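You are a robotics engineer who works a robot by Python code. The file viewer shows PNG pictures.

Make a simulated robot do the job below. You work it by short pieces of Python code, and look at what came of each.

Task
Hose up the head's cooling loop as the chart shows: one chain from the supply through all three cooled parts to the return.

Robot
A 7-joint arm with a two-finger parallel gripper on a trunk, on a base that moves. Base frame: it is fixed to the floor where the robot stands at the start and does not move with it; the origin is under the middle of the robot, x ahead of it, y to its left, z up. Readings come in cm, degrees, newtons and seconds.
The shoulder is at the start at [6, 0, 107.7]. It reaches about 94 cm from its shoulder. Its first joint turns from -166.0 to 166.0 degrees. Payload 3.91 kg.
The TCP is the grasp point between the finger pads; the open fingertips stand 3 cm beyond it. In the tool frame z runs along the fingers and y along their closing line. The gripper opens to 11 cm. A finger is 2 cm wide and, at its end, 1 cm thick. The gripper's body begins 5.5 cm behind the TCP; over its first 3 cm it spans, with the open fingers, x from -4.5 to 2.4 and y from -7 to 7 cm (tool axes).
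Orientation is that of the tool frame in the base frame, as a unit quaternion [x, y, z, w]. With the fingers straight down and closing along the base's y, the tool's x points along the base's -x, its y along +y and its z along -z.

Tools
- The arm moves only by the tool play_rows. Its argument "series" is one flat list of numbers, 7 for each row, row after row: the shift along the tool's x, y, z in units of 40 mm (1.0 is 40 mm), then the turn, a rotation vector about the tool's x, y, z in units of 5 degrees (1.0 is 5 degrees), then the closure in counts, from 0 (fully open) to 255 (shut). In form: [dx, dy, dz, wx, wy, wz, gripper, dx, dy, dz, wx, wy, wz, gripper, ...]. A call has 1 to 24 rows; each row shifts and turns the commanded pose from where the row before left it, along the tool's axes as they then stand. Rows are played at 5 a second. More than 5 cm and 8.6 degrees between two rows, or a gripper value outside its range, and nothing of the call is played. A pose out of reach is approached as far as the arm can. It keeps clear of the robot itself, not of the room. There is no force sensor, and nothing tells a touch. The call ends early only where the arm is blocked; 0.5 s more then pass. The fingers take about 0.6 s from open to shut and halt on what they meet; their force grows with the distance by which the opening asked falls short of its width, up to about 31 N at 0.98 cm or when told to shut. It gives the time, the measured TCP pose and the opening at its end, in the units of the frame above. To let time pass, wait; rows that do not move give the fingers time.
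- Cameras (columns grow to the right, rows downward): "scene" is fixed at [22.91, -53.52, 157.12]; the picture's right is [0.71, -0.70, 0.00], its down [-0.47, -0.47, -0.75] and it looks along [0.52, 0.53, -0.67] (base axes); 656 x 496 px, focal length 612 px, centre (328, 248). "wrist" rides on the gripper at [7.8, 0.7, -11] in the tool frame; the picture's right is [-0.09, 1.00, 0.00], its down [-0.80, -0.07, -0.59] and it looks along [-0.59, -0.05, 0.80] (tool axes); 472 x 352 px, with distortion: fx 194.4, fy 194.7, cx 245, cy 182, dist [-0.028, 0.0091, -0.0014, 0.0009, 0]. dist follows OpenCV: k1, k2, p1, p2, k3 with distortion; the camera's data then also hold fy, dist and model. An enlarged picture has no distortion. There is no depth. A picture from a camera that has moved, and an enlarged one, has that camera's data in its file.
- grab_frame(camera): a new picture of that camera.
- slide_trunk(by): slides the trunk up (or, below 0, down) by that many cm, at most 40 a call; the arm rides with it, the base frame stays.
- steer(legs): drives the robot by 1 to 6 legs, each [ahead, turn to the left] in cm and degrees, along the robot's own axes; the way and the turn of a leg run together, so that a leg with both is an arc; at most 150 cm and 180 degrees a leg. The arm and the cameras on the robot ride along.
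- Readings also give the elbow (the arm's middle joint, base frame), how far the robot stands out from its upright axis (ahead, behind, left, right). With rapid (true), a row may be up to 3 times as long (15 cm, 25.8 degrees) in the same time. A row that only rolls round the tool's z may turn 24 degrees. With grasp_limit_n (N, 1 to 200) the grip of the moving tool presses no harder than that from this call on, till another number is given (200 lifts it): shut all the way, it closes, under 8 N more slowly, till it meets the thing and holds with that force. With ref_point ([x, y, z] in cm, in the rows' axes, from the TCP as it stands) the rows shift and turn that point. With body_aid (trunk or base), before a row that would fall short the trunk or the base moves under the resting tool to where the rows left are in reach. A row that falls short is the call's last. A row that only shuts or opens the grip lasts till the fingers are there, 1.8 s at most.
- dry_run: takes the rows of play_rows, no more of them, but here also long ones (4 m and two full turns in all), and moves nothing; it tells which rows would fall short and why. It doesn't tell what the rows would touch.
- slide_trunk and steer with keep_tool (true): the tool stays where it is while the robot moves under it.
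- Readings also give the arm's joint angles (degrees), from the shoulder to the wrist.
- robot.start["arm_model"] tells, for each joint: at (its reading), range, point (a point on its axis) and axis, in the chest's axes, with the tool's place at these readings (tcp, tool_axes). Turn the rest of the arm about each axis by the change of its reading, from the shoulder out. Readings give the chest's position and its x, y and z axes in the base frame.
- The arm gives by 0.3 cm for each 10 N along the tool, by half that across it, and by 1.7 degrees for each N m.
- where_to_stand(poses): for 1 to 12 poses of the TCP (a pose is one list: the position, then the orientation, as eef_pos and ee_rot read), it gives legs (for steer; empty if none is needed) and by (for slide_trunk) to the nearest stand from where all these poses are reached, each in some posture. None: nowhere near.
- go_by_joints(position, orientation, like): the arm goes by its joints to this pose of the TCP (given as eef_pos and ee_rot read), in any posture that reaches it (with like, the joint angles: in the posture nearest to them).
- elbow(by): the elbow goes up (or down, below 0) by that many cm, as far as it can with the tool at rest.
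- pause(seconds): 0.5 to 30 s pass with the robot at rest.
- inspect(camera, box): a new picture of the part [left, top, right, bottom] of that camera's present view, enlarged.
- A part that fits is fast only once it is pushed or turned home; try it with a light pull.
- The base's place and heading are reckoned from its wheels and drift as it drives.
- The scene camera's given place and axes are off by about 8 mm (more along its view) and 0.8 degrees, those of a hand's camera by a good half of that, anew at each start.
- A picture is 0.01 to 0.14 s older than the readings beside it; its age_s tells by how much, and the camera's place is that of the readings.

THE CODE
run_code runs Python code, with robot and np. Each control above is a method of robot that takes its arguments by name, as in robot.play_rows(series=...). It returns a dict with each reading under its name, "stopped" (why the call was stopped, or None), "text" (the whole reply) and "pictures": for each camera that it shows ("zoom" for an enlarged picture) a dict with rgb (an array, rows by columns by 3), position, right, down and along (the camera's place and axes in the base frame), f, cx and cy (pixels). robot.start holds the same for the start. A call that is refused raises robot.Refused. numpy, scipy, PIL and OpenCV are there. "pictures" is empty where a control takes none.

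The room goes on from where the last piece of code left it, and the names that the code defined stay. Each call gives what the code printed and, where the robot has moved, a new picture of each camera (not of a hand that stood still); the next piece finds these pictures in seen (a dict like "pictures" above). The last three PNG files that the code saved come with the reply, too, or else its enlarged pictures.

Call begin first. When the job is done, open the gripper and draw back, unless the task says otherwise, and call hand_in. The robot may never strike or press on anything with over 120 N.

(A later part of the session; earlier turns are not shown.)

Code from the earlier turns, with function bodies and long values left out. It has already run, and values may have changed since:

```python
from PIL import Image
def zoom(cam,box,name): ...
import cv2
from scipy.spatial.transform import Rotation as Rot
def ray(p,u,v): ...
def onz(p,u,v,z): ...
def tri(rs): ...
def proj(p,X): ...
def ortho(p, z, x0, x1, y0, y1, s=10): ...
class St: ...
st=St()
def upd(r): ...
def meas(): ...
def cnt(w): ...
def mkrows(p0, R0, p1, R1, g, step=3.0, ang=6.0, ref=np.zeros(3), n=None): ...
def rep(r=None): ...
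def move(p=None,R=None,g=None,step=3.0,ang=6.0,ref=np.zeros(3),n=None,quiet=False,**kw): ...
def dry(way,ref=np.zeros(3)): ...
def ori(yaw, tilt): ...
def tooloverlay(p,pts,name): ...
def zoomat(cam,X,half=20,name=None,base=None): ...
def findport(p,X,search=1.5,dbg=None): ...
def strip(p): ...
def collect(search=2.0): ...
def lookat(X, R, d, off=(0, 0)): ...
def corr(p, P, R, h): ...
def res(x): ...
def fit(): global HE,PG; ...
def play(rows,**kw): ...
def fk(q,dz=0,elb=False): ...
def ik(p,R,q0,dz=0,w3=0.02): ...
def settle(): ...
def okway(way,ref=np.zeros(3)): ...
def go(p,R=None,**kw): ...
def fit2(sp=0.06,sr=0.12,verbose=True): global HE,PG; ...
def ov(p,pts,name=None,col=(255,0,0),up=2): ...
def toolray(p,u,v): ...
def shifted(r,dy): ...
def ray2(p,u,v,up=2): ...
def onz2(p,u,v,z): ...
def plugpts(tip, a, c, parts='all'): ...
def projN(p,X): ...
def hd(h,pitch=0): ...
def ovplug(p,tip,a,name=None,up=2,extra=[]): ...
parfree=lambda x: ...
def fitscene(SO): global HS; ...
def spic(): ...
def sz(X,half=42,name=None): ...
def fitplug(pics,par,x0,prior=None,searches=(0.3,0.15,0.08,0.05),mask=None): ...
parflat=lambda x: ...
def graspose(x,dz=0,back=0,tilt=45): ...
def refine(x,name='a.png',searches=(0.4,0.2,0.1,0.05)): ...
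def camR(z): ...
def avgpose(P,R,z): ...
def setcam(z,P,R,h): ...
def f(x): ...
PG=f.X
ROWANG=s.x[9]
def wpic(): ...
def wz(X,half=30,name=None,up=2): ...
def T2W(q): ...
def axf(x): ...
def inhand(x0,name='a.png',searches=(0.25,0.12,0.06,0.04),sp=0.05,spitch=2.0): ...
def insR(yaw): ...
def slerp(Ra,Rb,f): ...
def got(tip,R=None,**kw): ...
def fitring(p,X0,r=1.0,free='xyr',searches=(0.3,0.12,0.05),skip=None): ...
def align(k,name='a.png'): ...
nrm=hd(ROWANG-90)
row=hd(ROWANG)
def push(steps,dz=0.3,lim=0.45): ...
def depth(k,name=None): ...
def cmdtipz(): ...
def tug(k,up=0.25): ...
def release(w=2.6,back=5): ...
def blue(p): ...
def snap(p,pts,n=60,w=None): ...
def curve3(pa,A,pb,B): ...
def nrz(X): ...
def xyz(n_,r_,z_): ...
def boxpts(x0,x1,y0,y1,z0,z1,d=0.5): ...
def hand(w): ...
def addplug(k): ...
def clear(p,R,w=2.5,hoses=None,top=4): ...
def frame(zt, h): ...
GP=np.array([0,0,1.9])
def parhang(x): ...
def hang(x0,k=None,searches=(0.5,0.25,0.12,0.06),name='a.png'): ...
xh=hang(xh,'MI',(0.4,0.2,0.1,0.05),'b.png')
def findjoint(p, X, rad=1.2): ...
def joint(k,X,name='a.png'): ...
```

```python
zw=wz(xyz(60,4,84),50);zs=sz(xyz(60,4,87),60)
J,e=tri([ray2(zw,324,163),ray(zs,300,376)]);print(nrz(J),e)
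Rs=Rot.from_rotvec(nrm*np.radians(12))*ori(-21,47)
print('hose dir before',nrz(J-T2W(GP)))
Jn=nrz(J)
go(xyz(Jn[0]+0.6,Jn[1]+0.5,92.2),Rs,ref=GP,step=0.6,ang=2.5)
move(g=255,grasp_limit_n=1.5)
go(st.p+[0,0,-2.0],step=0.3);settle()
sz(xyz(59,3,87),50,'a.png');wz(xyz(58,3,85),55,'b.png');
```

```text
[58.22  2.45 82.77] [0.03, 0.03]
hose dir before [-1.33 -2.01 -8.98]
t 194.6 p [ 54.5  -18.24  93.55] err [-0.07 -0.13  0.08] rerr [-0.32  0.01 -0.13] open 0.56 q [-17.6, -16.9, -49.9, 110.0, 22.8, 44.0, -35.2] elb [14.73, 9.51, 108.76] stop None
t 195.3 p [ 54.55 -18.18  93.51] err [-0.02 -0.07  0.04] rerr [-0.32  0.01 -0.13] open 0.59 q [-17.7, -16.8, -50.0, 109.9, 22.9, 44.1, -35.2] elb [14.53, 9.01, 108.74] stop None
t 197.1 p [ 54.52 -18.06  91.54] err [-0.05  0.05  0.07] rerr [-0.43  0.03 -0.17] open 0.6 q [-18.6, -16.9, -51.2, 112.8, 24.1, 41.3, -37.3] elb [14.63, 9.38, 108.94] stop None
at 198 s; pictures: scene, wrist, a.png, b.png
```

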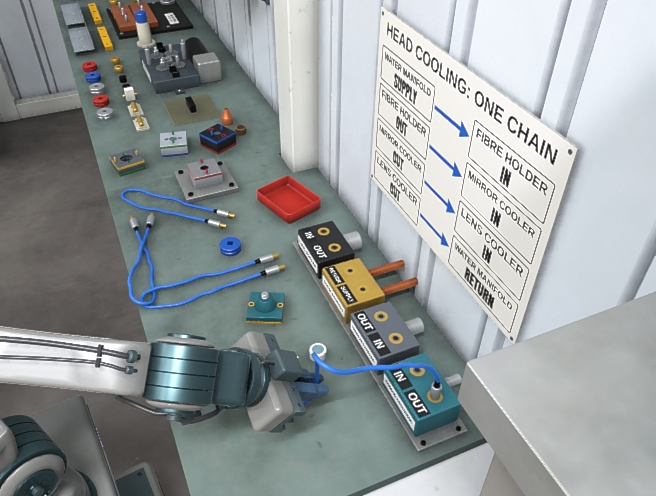

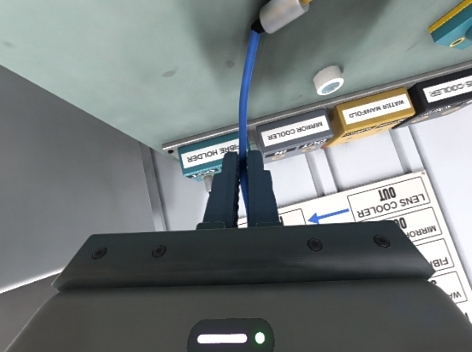

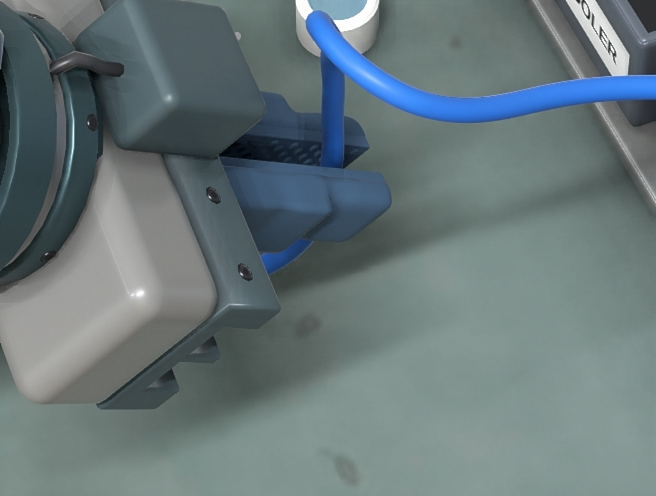

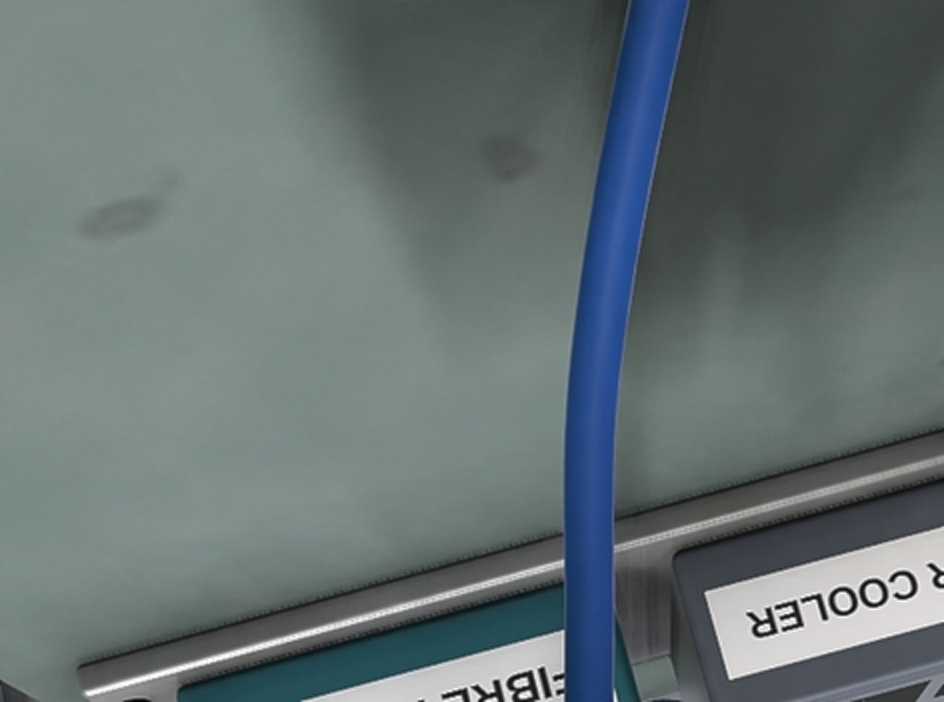

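```python
move(g=255,grasp_limit_n=8)
go(xyz(60,4,103),ori(-21,45),ref=GP,step=1.5,ang=4)
A0=PG['FO']+[0,0,3.4]
hdir=xyz(-0.27,0.78,0.56);hdir/=np.linalg.norm(hdir)
Rp=frame(xyz(0.58,0.81,0.05),hdir);print(np.degrees(np.arccos(Rp.inv().apply(hdir)[2])),np.degrees((st.R.inv()*Rp).as_rotvec()))
way=[(A0+hdir*22+[0,0,2],slerp(st.R,Rp,0.5)),(A0+hdir*30,Rp),(A0+hdir*44,Rp)]
print(okway(way,GP))
for p,R in way: print(nrz(p),clear(p-R.apply(GP),R,0.6,top=2))
```

```text
t 198.7 p [ 54.51 -18.07  91.56] err [-0.06  0.04  0.09] rerr [-0.43  0.03 -0.17] open 0.59 q [-18.6, -16.9, -51.2, 112.8, 24.0, 41.4, -37.3] elb [14.63, 9.38, 108.94] stop None
t 201.0 p [ 56.05 -17.34 104.36] err [-0.14 -0.03  0.02] rerr [-0.37 -0.03 -0.1 ] open 0.58 q [-11.4, -13.1, -37.5, 91.0, 8.6, 57.0, -24.0] elb [17.15, 10.45, 109.58] stop None
59.61857874333608 [-70.68  31.45  91.52]
True
[ 68.11  14.31 104.83] [('body-cab2', 8.45), ('fing-wall', 13.3)]
[ 65.94  20.57 107.32] [('body-cab2', 10.57), ('body-cab', 11.23)]
[ 62.16  31.51 115.18] [('fing-wall', 19.06), ('body-wall', 20.68)]
at 201 s; pictures: scene, wrist
```

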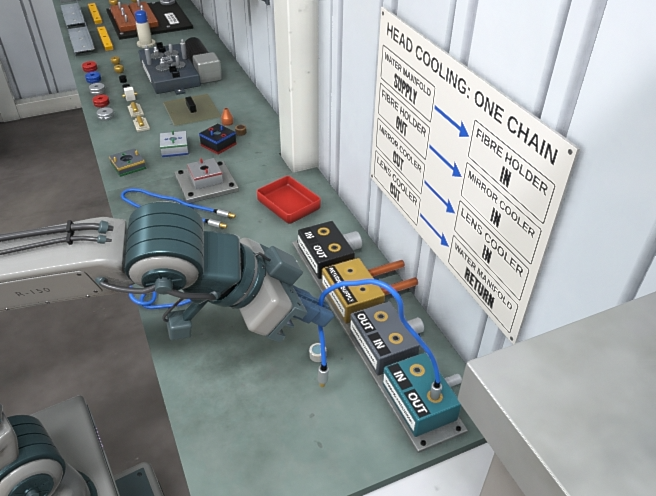

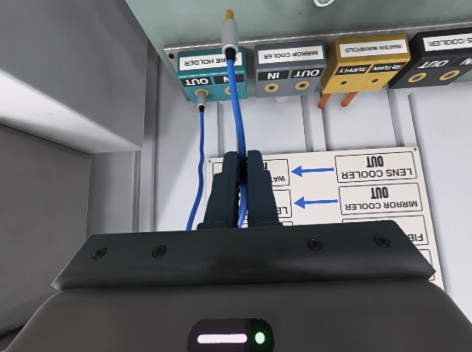

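```python
Rp=frame(xyz(0.50,0.86,0.10),hdir);print(np.degrees(np.arccos(Rp.inv().apply(hdir)[2])))
go(A0+hdir*22+[0,0,2]-nrm*3,slerp(st.R,Rp,0.5),ref=GP,step=1.5,ang=4)
go(A0+hdir*31,Rp,ref=GP,step=1.5,ang=4);settle()
sz(A0+hdir*20,140,'a.png');
```

```text
53.59895366274867
t 205.7 p [ 64.47 -10.69 105.87] err [-0.09  0.12 -0.03] rerr [-0.18 -0.06  0.12] open 0.58 q [-5.1, 8.3, -48.2, 76.5, 62.0, 92.0, -1.5] elb [30.25, 8.83, 108.92] stop None
t 209.4 p [ 67.4   -4.69 107.55] err [-0.09  0.13 -0.14] rerr [-0.51  0.07  0.12] open 0.58 q [-4.6, 5.4, -40.0, 97.9, 99.0, 90.7, 26.3] elb [29.12, 9.18, 109.38] stop None
at 210 s; pictures: scene, wrist, a.png
```

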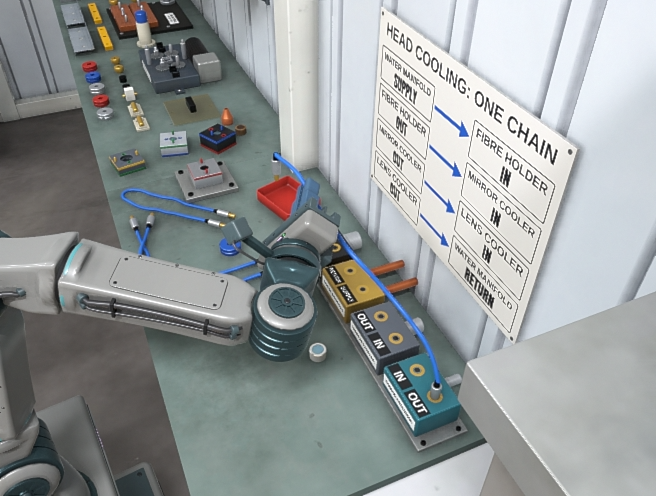

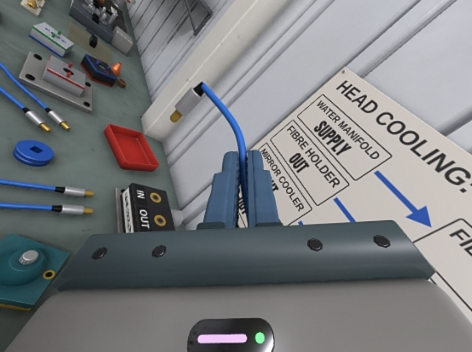

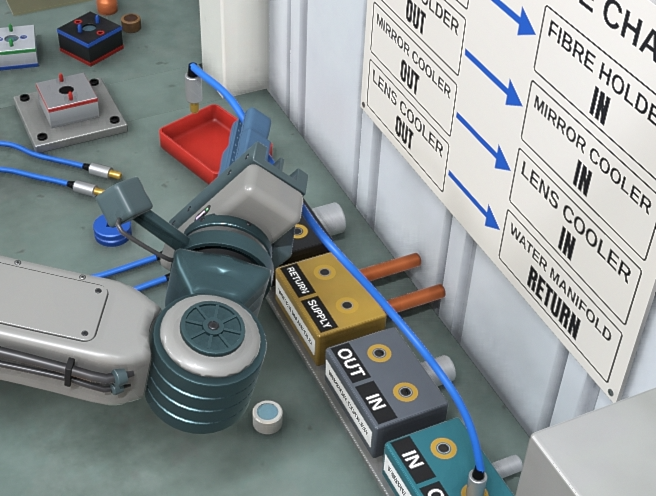

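```python
move(g=255,grasp_limit_n=1.5,quiet=True)
ims=[wpic()['rgb'][40:240,140:340]]
for i in range(4):
    move(st.p+hdir*1.2,step=0.4);settle();ims.append(wpic()['rgb'][40:240,140:340])
Image.fromarray(cv2.resize(np.hstack(ims),None,fx=1.4,fy=1.4)).save('a.png')
sz(A0+hdir*20,140,'b.png');
```

```text
t 211.4 p [ 67.5   -3.79 108.35] err [-0.02  0.04 -0.02] rerr [-0.34 -0.41  0.17] open 0.55 q [-5.5, 4.2, -39.3, 98.0, 98.9, 88.9, 26.9] elb [28.45, 9.45, 109.36] stop None
t 212.9 p [ 67.4   -2.72 108.91] err [-0.15  0.12 -0.13] rerr [-0.34 -0.41  0.17] open 0.55 q [-6.6, 2.6, -38.4, 98.7, 98.2, 86.7, 27.3] elb [27.16, 9.88, 109.46] stop None
t 214.4 p [ 67.5   -1.94 109.45] err [-0.09 -0.09 -0.26] rerr [-0.39 -0.12 -0.15] open 0.55 q [-7.5, 1.2, -37.6, 98.7, 97.4, 84.4, 28.1] elb [26.41, 10.2, 109.65] stop None
t 215.9 p [ 67.59  -1.13 110.07] err [-0.03 -0.28 -0.32] rerr [-0.39  0.13 -0.46] open 0.56 q [-8.3, -0.1, -36.7, 98.8, 96.6, 82.3, 29.0] elb [25.7, 10.14, 109.73] stop None
at 217 s; pictures: scene, wrist, a.png, b.png
```

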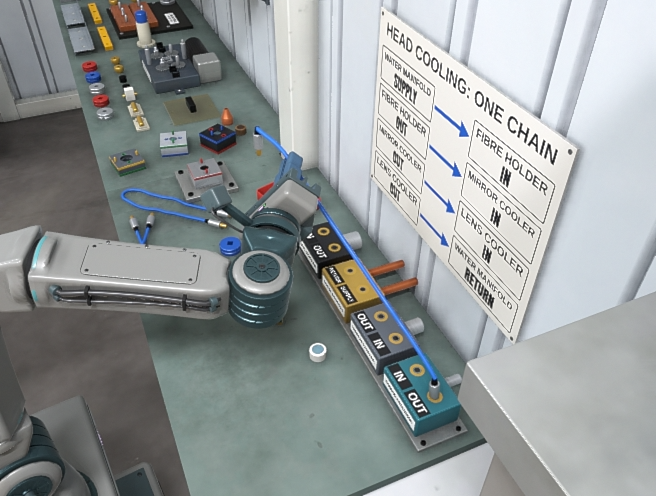

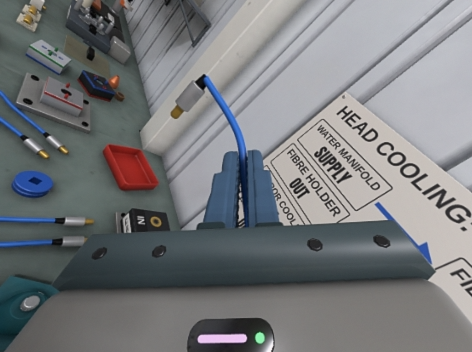

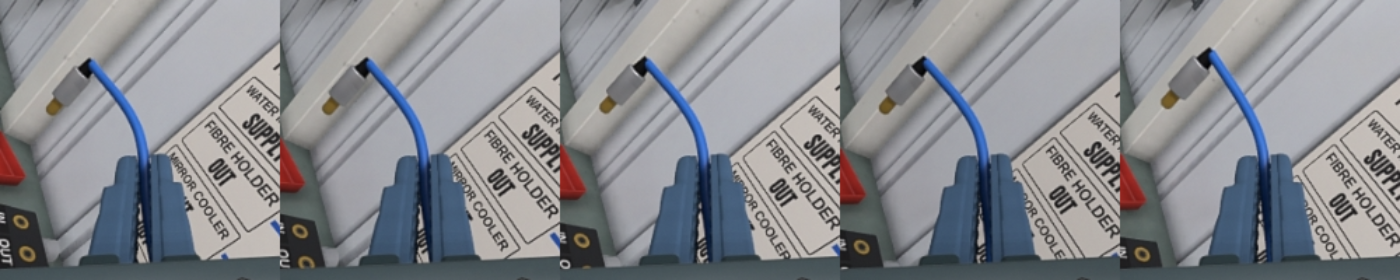

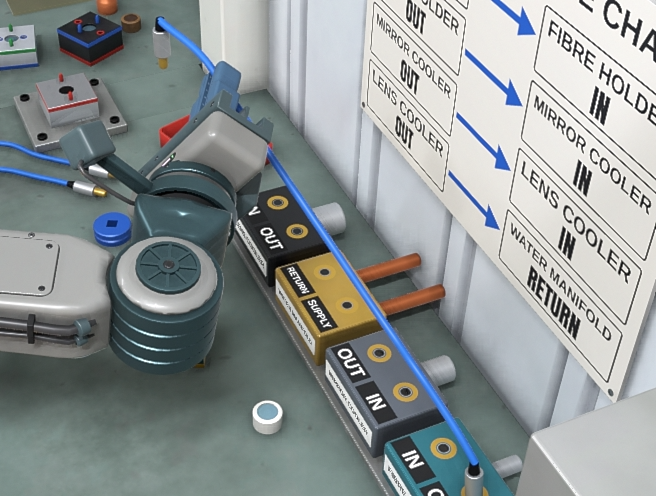

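```python
move(st.p-hdir*1.8,step=0.6);settle()
zs=sz(PG['FO']+[0,0,1.5],42);ovplug(zs,PG['FO']+[0,0,-1.3],np.array([0,0,-1.]),'a.png',up=1)
wpic();wz(T2W([0,0,2]),34,'b.png');print(st.Re.inv().apply([0,0,-1]),st.Re.inv().apply(hdir))
sz(T2W([0,0,2]),42,'c.png');
```

```text
t 217.7 p [ 67.58  -2.17 109.32] err [ 0.01  0.17 -0.06] rerr [-0.25 -0.23  0.14] open 0.56 q [-6.9, 1.9, -37.7, 98.4, 97.8, 85.4, 27.9] elb [27.0, 9.97, 109.51] stop None
[-0.62 -0.78 -0.1 ] [0.8  0.01 0.59]
at 219 s; pictures: scene, wrist, a.png, b.png, c.png
```

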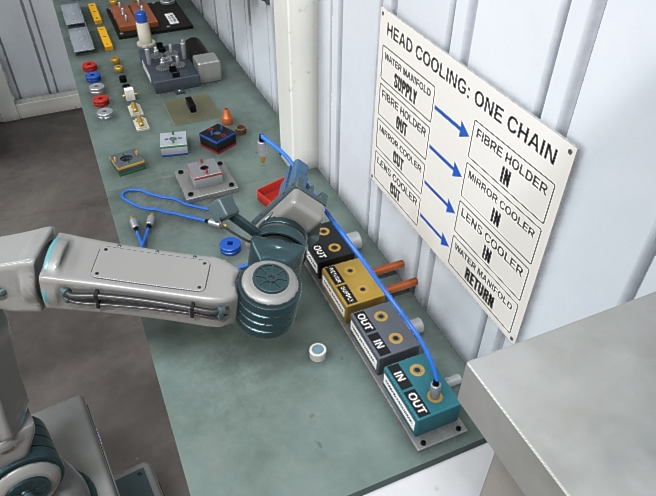

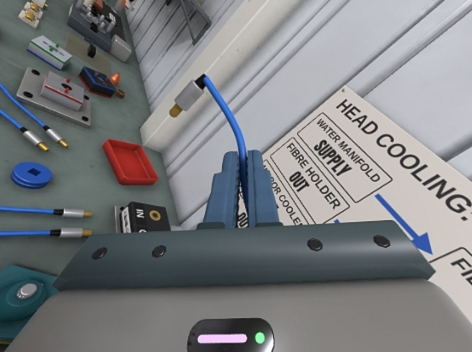

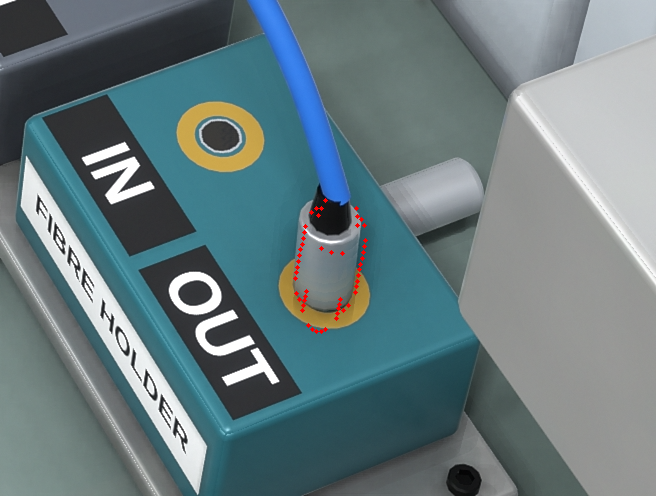

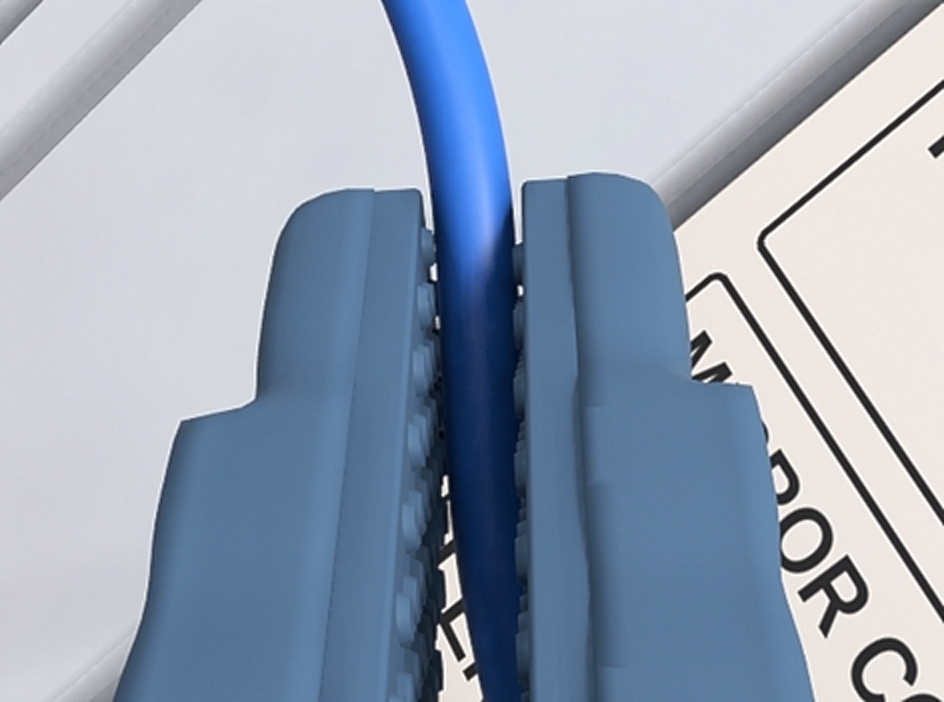

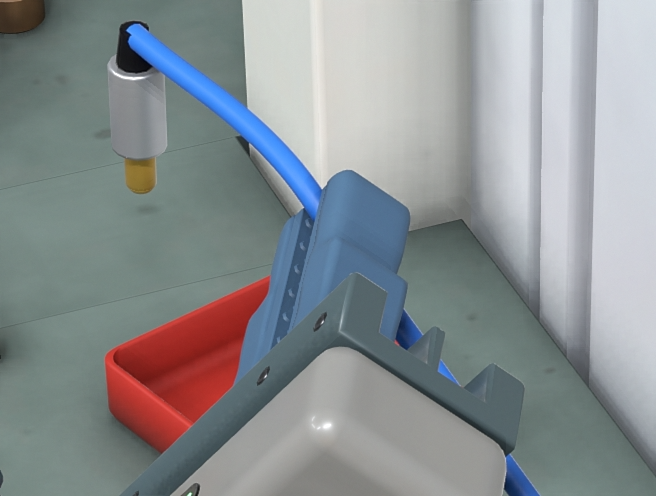

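```python
for sg in (1,-1):
    Rq=Rot.from_rotvec(hdir*np.radians(sg*25))*st.R;g_=Rq.inv().apply([0,0,-1]);print(sg,g_@np.array([-.59,0,.8]),nrz(Rq.apply([0,0,1])))
    if g_@np.array([-.59,0,.8])<0.1: Rq2=Rq
gp=st.p+st.R.apply(GP)
print(clear(gp-Rq2.apply(GP),Rq2,0.9,top=2),okway([(gp,Rq2),(gp+hdir*9,Rq2)],GP))
go(gp,Rq2,ref=GP,ang=4)
move(g=cnt(0.9));settle()
sz(T2W([0,0,2]),60,'a.png');
```

```text
1 0.5866861598183676 [ 0.27  0.95 -0.14]
-1 -0.06460192832984388 [0.61 0.69 0.39]
[('body-bench', 9.8), ('body-lens', 12.34)] True
t 221.7 p [ 67.32  -1.8  108.76] err [-0.17  0.17 -0.07] rerr [-0.47  0.19 -0.08] open 0.6 q [-9.6, -3.3, -34.2, 113.4, 118.0, 77.4, -2.7] elb [23.8, 10.88, 109.75] stop None
t 223.2 p [ 67.32  -1.84 108.8 ] err [-0.17  0.13 -0.03] rerr [-0.41 -0.05 -0.31] open 0.96 q [-9.6, -3.2, -34.2, 113.6, 118.5, 77.7, -3.0] elb [23.8, 10.88, 109.75] stop None
at 224 s; pictures: scene, wrist, a.png
```

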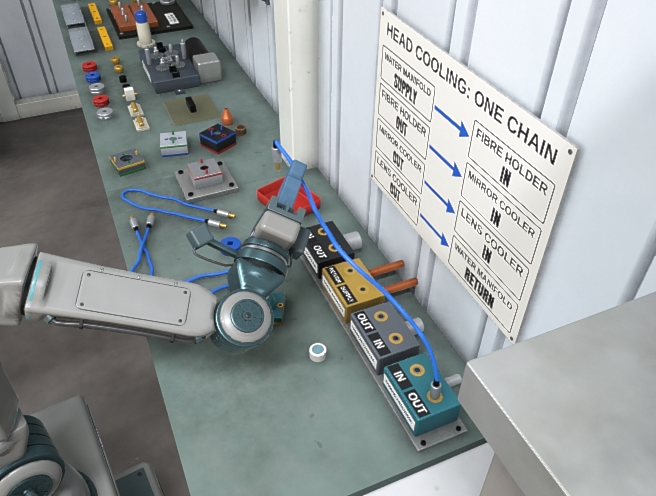

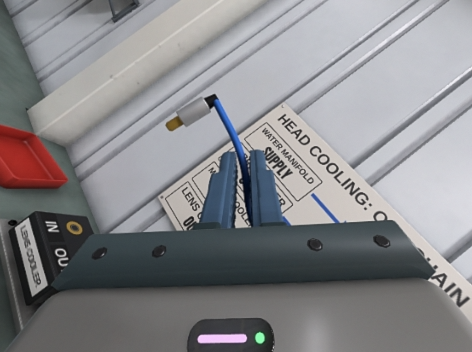

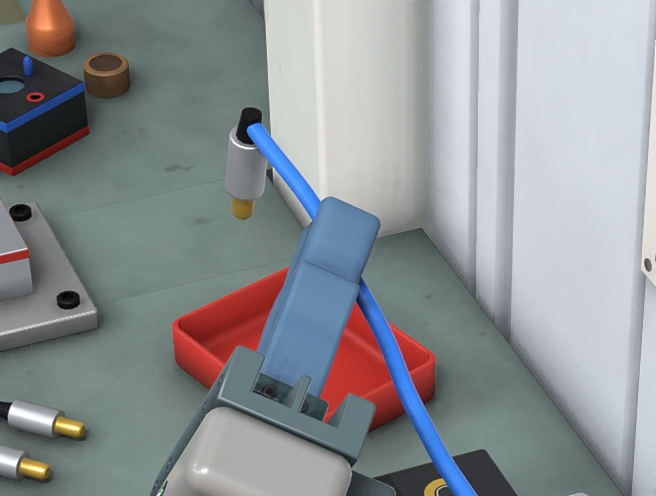

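```python
ims=[]
for i in range(3):
    move(st.p+hdir*1.2,step=0.4);settle();wpic();ims.append(np.vstack([cv2.resize(wz(T2W([1,0,3.5]),50)['rgb'],(440,328)),cv2.resize(sz(T2W([0,0,2]),50)['rgb'],(440,332))]))
Image.fromarray(np.hstack(ims)).save('a.png')
```

```text
t 226.8 p [ 67.45  -0.84 109.48] err [-0.08  0.14 -0.03] rerr [-0.41 -0.05 -0.31] open 0.91 q [-10.3, -4.6, -33.0, 113.6, 118.5, 75.2, -3.0] elb [22.96, 10.62, 110.01] stop None
t 228.5 p [ 67.63   0.16 110.12] err [ 0.07  0.15 -0.06] rerr [-0.41 -0.05 -0.31] open 0.9 q [-11.0, -5.7, -31.9, 113.5, 118.6, 73.1, -3.1] elb [22.28, 10.88, 109.82] stop None
t 230.0 p [ 67.63   1.02 110.68] err [ 0.04  0.01 -0.18] rerr [-0.41 -0.05 -0.31] open 0.91 q [-11.7, -6.8, -30.7, 113.6, 118.8, 71.0, -3.2] elb [21.46, 10.97, 109.91] stop None
at 231 s; pictures: scene, wrist, a.png
```

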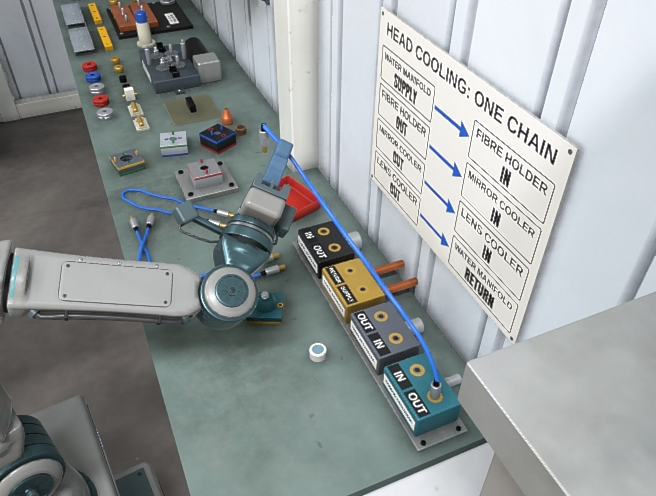

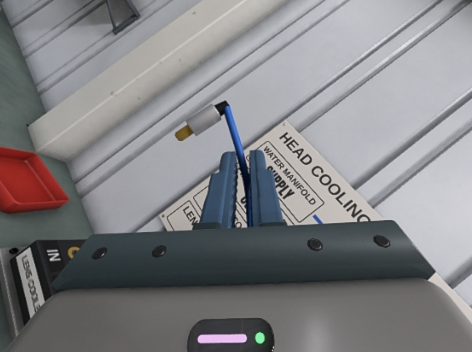

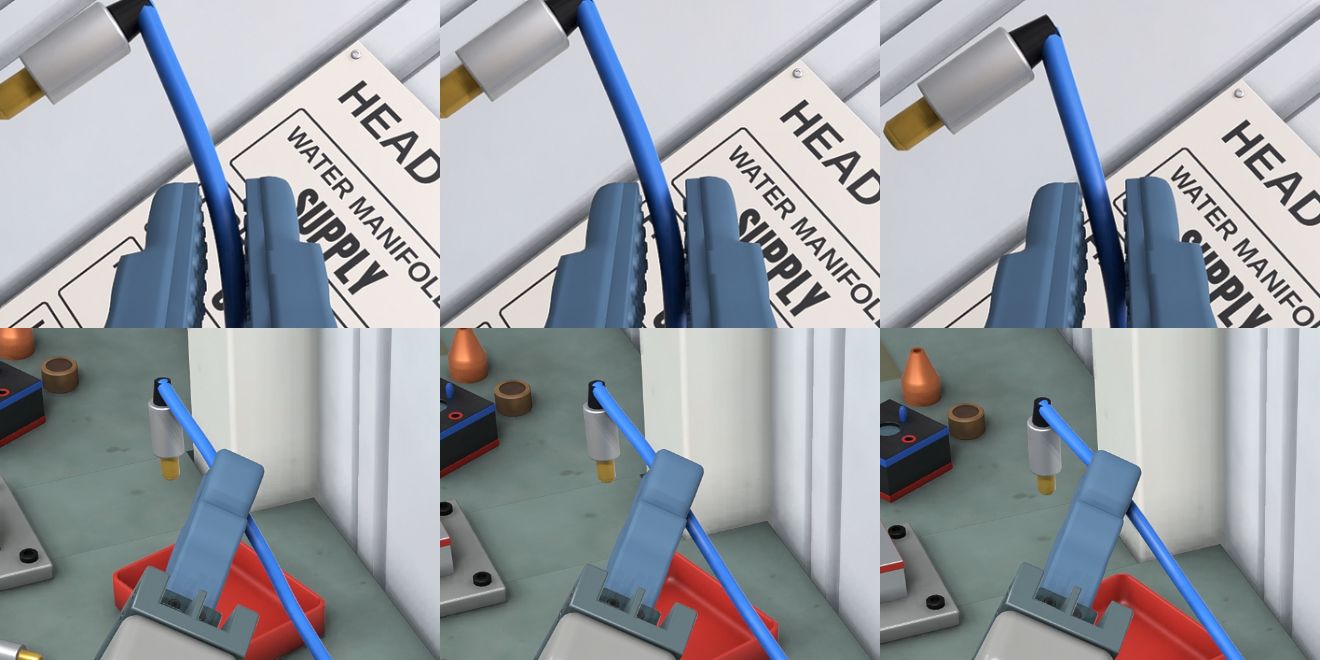

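```python
def duo():
    settle();wpic();return np.vstack([cv2.resize(wz(T2W([1,0,3.0]),40)['rgb'],(440,328)),cv2.resize(sz(T2W([0,0,2]),42)['rgb'],(440,332))])
ims=[]
for i in range(3):
    move(st.p+hdir*0.9,step=0.3);ims.append(duo())
Image.fromarray(np.hstack(ims)).save('a.png')
```

```text
t 233.6 p [ 67.51   1.83 111.25] err [-0.11  0.08 -0.11] rerr [-0.41 -0.05 -0.31] open 0.9 q [-16.8, -8.1, -33.9, 113.6, 118.6, 68.8, -3.6] elb [21.04, 10.65, 110.0] stop None
t 235.2 p [ 67.72   2.69 111.87] err [0.08 0.2  0.  ] rerr [-0.41 -0.05 -0.31] open 0.9 q [-17.2, -8.9, -32.8, 113.3, 118.7, 66.8, -3.6] elb [20.69, 10.52, 109.69] stop None
t 236.8 p [ 67.64   3.32 112.29] err [-0.03  0.08 -0.08] rerr [-0.41 -0.05 -0.31] open 0.9 q [-17.6, -9.7, -31.9, 113.2, 118.8, 65.3, -3.7] elb [20.15, 11.1, 109.74] stop None
at 237 s; pictures: scene, wrist, a.png
```

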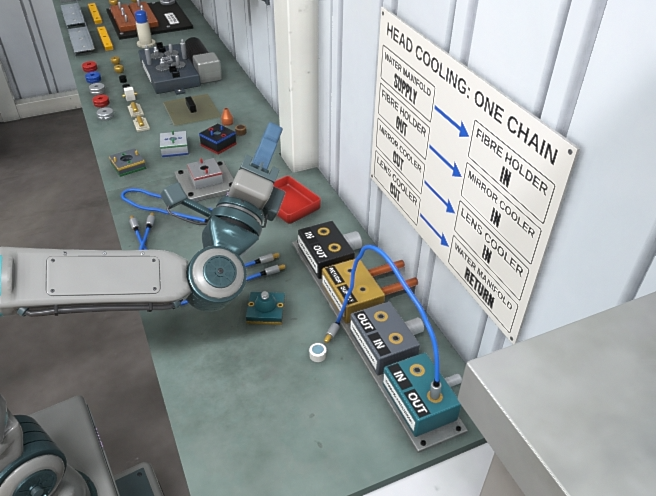

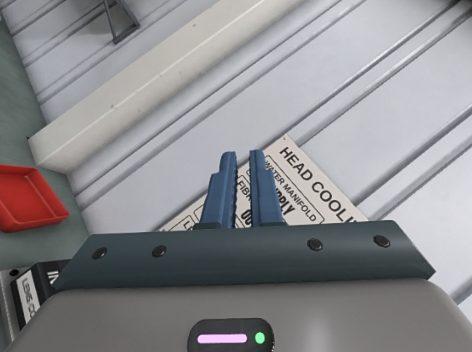

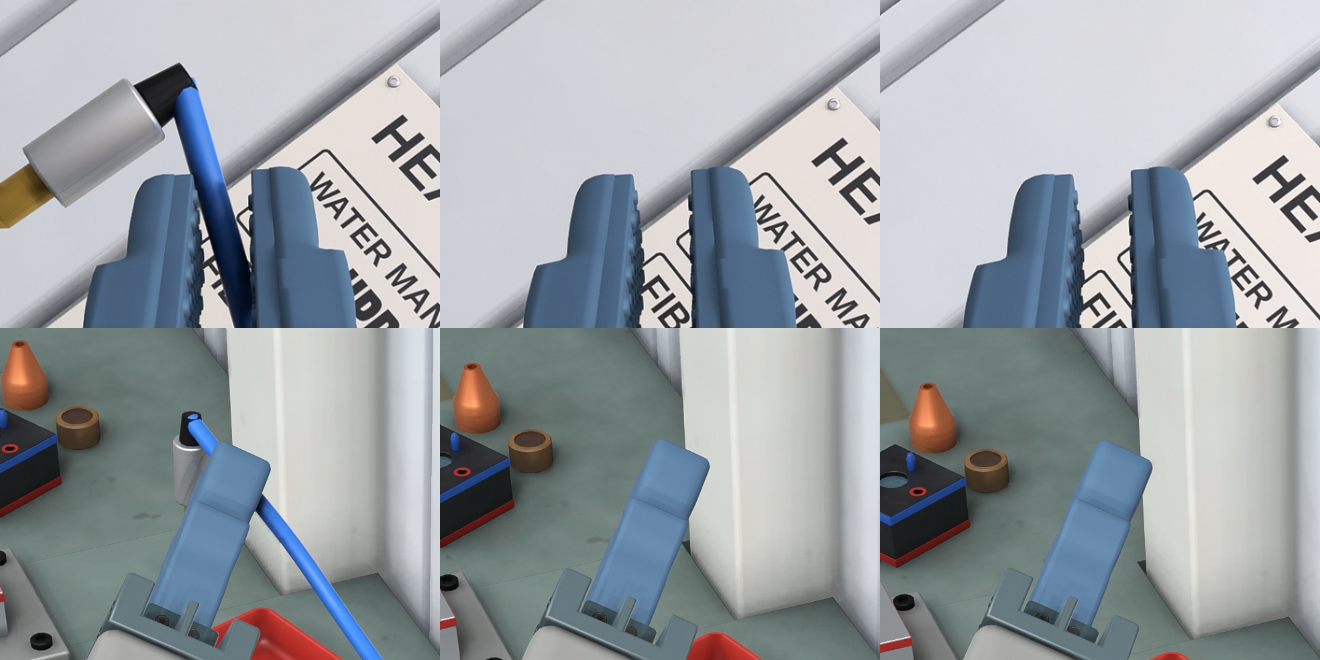

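```python
move(g=cnt(2.0),grasp_limit_n=200,quiet=True)
go(xyz(55,25,110),slerp(st.R,ori(-21,30),0.5),ref=GP,ang=5)
go(xyz(55,13,100),ori(-21,25),ref=GP,ang=5);settle()
zs=sz(xyz(67,13,86),50,'a.png');zw=wz(xyz(67,13,86),45,'b.png')
sc=spic();print('lens',nrz(onz(sc,317,350,84)))
zs2=sz(PG['FO']+[0,0,1.5],42);ovplug(zs2,PG['FO']+[0,0,-1.3],np.array([0,0,-1.]),'c.png',up=1);
```

```text
t 240.8 p [ 58.9    2.82 110.84] err [ 0.02  0.14 -0.01] rerr [-0.51 -0.24 -0.18] open 2.05 q [-7.9, -15.9, -26.7, 92.7, 50.9, 74.7, 9.3] elb [15.96, 12.26, 109.15] stop None
t 243.9 p [ 55.26  -7.38 101.86] err [ 0.01 -0.07  0.14] rerr [-0.4   0.17  0.01] open 2.05 q [-3.6, -12.8, -18.2, 90.6, -0.7, 76.6, -8.6] elb [18.25, 12.56, 109.54] stop None
lens [63.35 13.31 84.  ]
at 244 s; pictures: scene, wrist, a.png, b.png, c.png
```

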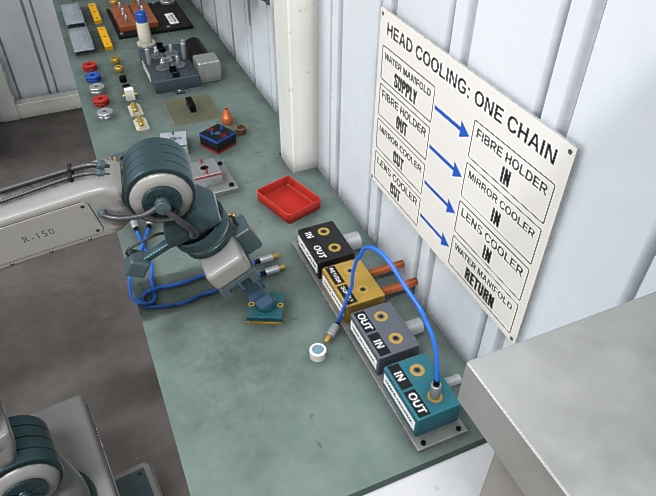

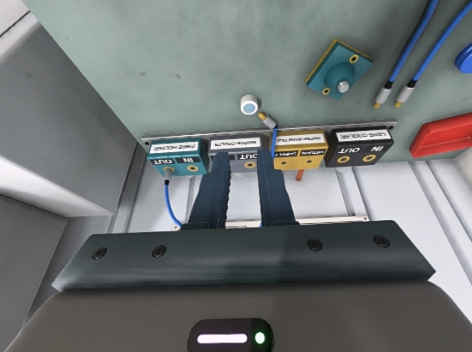

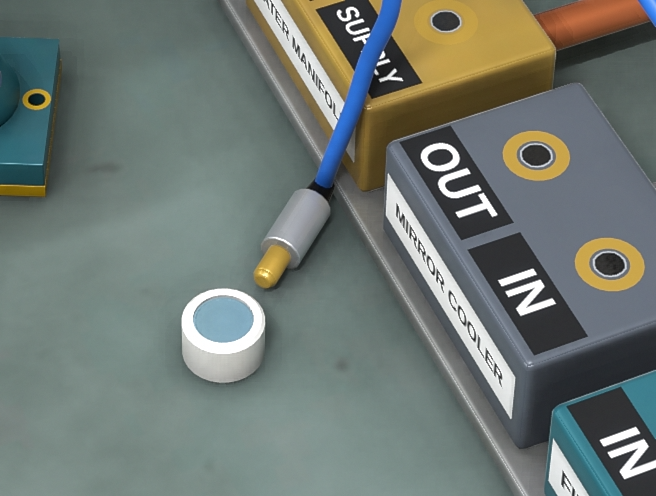

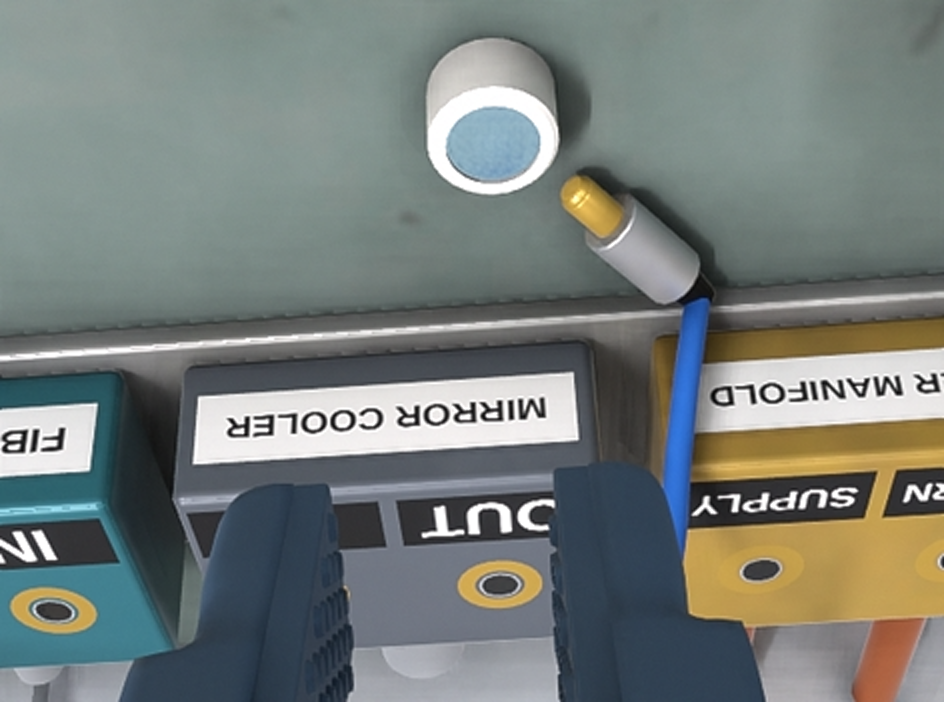

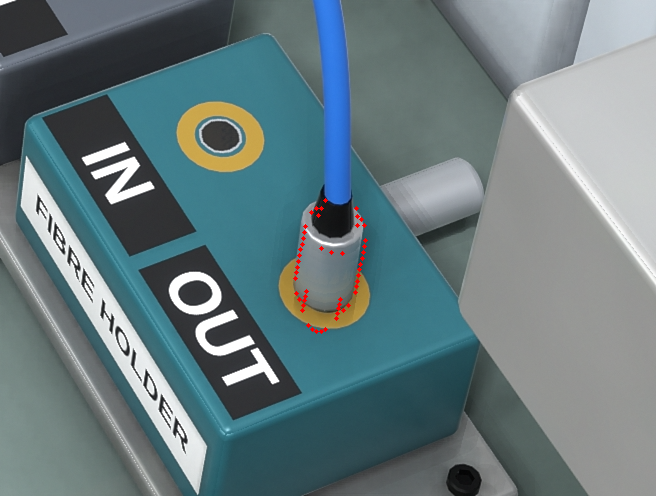

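```python
go(xyz(63,18,91),ori(-21,38),ref=GP,g=cnt(3.0));settle()
zs=sz(xyz(68.5,18,86),50,'a.png');zw=wz(xyz(68.5,18,86),55,'b.png')
```

```text
t 245.9 p [64.19 -5.51 92.54] err [ 0.02 -0.12  0.04] rerr [-0.44 -0.15 -0.1 ] open 3.04 q [-5.0, -10.2, -12.9, 108.0, -2.1, 43.7, -0.9] elb [19.77, 12.24, 109.66] stop None
at 246 s; pictures: scene, wrist, a.png, b.png
```

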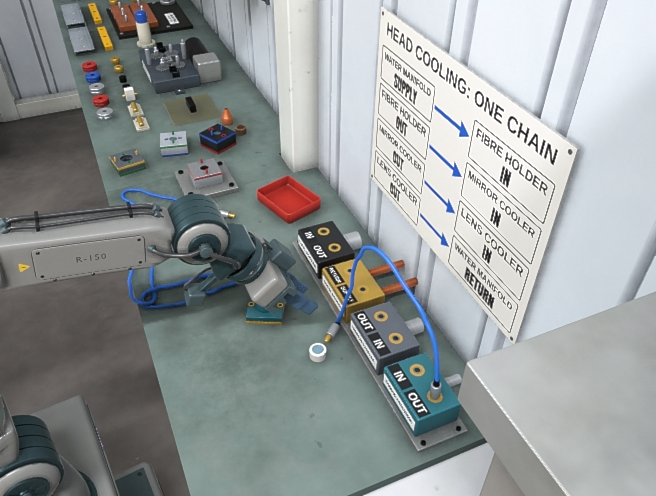

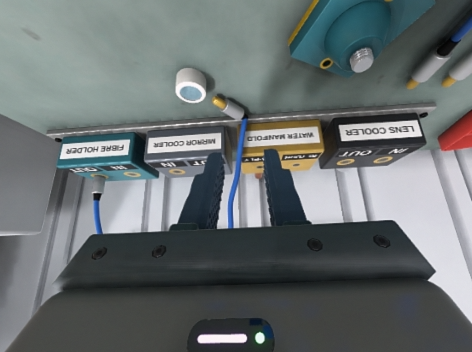

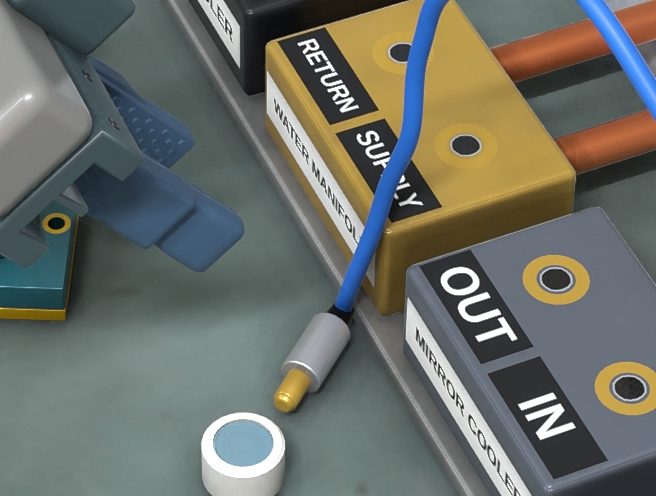

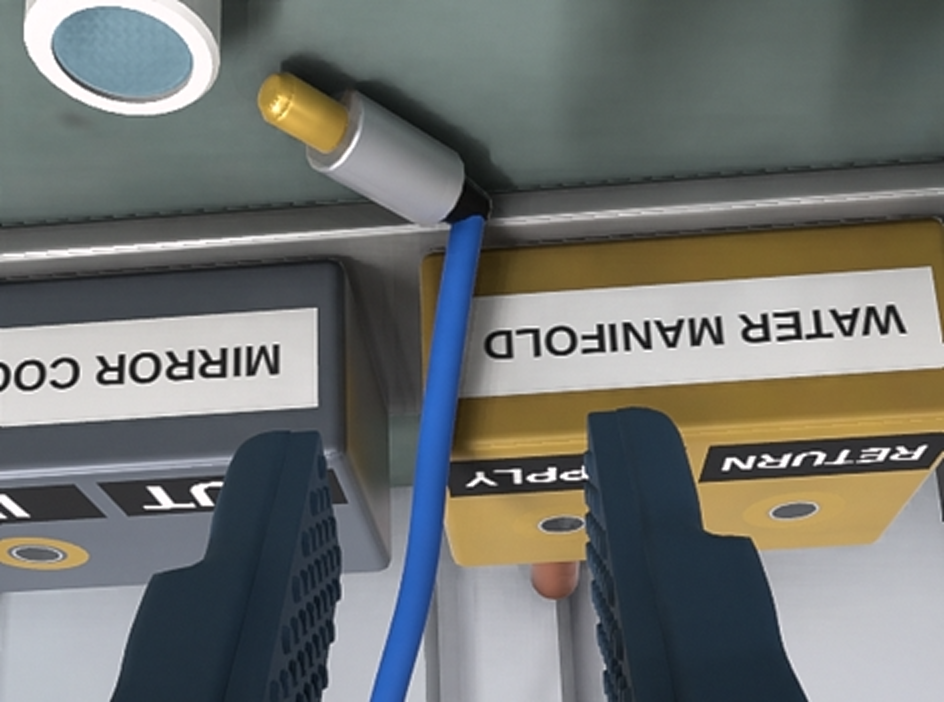

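```python
A=snap(zw,np.array([(468,224),(450,330),(437,430),(422,560),(388,695)])/2,12,16)
B=snap(zs,[(343,306),(362,258),(390,190),(410,135),(420,60),(436,3)],40,14)
C=curve3(zw,A,zs,B);print(np.c_[nrz(C),C[:,3]])
J,e=tri([ray2(zw,474,210),ray(zs,342,313)]);print('joint',nrz(J),e)
Tp,e=tri([ray2(zw,270,92),ray(zs,283,405)]);print('tip',nrz(Tp),e)
```

```text
[[68.96 17.96 83.16  0.01]
 [69.02 17.74 83.95  0.  ]
 [69.15 17.58 84.72  0.  ]
 [69.29 17.43 85.48  0.  ]
 [69.41 17.28 86.25  0.  ]
 [69.54 17.15 87.01  0.  ]
 [69.65 17.04 87.77  0.  ]
 [69.76 16.93 88.53  0.  ]
 [69.85 16.8  89.27  0.  ]
 [69.94 16.62 90.    0.01]
 [70.01 16.4  90.72  0.01]
 [70.06 16.17 91.43  0.01]]
joint [69.01 18.02 82.78] [0.04, 0.04]
tip [65.6  15.11 82.83] [0.05, 0.05]
at 246 s; pictures: none, as the robot has not moved
```

```python
for a,b in [((316,308),(407,339)),((318,406),(408,297))]:
    X,e=tri([ray2(zw,*a),ray(zs,*b)]);print(nrz(X),e)
Rg=ori(ROWANG-90,31);CC1=np.array([-0.97,0,2.76])
go(xyz(67.3,17.52,87.5),Rg,ref=CC1,g=cnt(1.6),step=1.5,ang=3)
go(xyz(68.6,17.52,85.3),Rg,ref=CC1,step=0.7);settle();wpic()
print(nrz(T2W(CC1)),clear(st.p,st.R,1.6))
zs=sz(xyz(68.5,18,85),42,'a.png');zw=wz(xyz(69,17.5,85),36);ov(zw,list(C[:,:3]),'b.png');
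```

```text
[69.9  15.03 84.1 ] [0.04, 0.04]
[69.9  15.05 86.09] [0.03, 0.03]
t 247.5 p [67.03 -7.04 89.3 ] err [ 0.03 -0.05 -0.07] rerr [-0.7  -0.02 -0.21] open 1.61 q [-4.7, -2.0, -14.7, 102.9, 1.2, 47.8, -4.2] elb [25.46, 11.52, 109.89] stop None
t 248.7 p [68.28 -7.55 87.  ] err [ 0.06 -0.1  -0.17] rerr [-0.59 -0.04 -0.18] open 1.61 q [-4.4, 0.4, -15.0, 104.2, 2.4, 44.2, -5.2] elb [26.74, 11.26, 109.92] stop None
[68.66 17.42 85.25] [('fing-blkSU', 1.15), ('fing-blkMI', 1.18), ('fing-plate', 2.03), ('fing-bench', 2.05)]
at 249 s; pictures: scene, wrist, a.png, b.png
```

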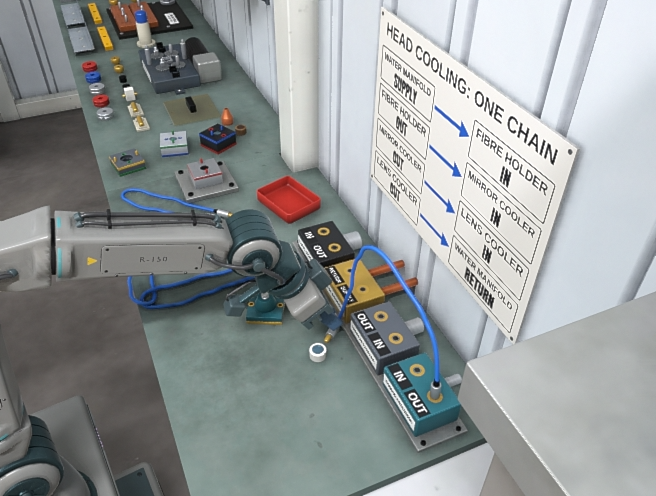

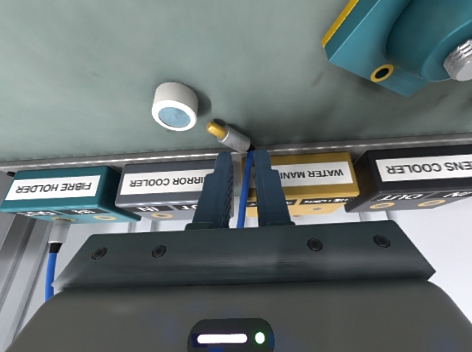

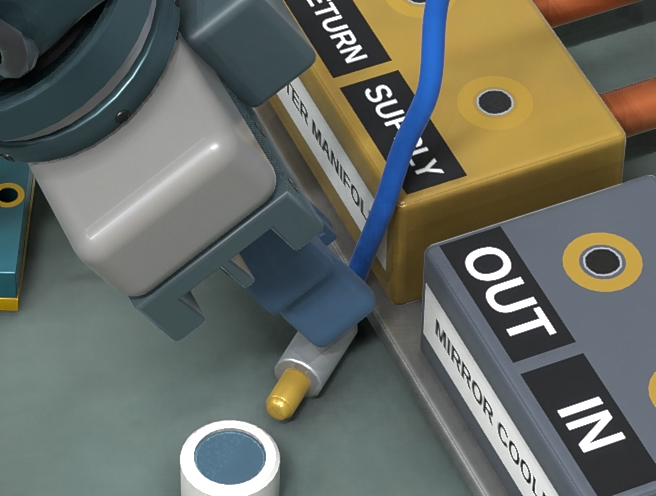

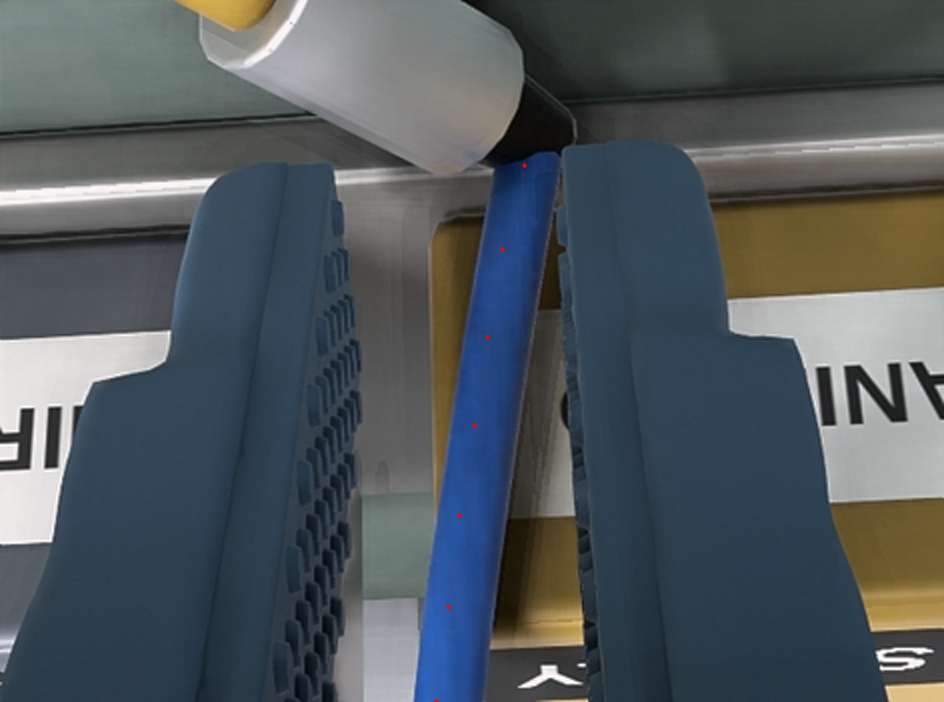

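```python
move(xyz(69.72,17.68,84.9),Rg,ref=CC1,step=0.4);settle();wpic();print(nrz(T2W(CC1)))
move(g=255)
move(st.p+xyz(-0.6,0,1.0),step=0.4)
move(st.p+xyz(-0.8,0,5.5),step=1.0);robot.pause(seconds=1);settle();wpic()
zs=sz(T2W([1,0,4]),42,'a.png');zw=wz(T2W([2,0,5]),45,'b.png')
```

```text
t 250.1 p [69.37 -7.76 86.75] err [ 0.05 -0.05 -0.02] rerr [-0.48 -0.06 -0.15] open 1.61 q [-4.4, 2.3, -14.9, 102.7, 2.9, 44.0, -5.3] elb [27.94, 11.08, 109.41] stop None
[69.81 17.62 84.9 ]
t 251.1 p [69.38 -7.74 86.79] err [ 0.06 -0.03  0.02] rerr [-0.51 -0.06 -0.04] open 0.53 q [-4.4, 2.3, -14.9, 102.7, 3.0, 44.0, -5.4] elb [27.94, 11.08, 109.41] stop None
t 252.0 p [68.79 -7.42 87.82] err [0.03 0.07 0.05] rerr [-0.49  0.05 -0.04] open 0.53 q [-4.4, 1.1, -14.8, 102.4, 2.5, 45.5, -5.1] elb [27.14, 11.19, 109.89] stop None
t 253.6 p [68.08 -7.27 93.14] err [ 0.07 -0.07 -0.13] rerr [-0.51 -0.06 -0.04] open 0.53 q [-4.5, -0.5, -14.5, 95.3, 1.5, 54.1, -4.1] elb [26.23, 11.02, 109.81] stop None
at 255 s; pictures: scene, wrist, a.png, b.png
```

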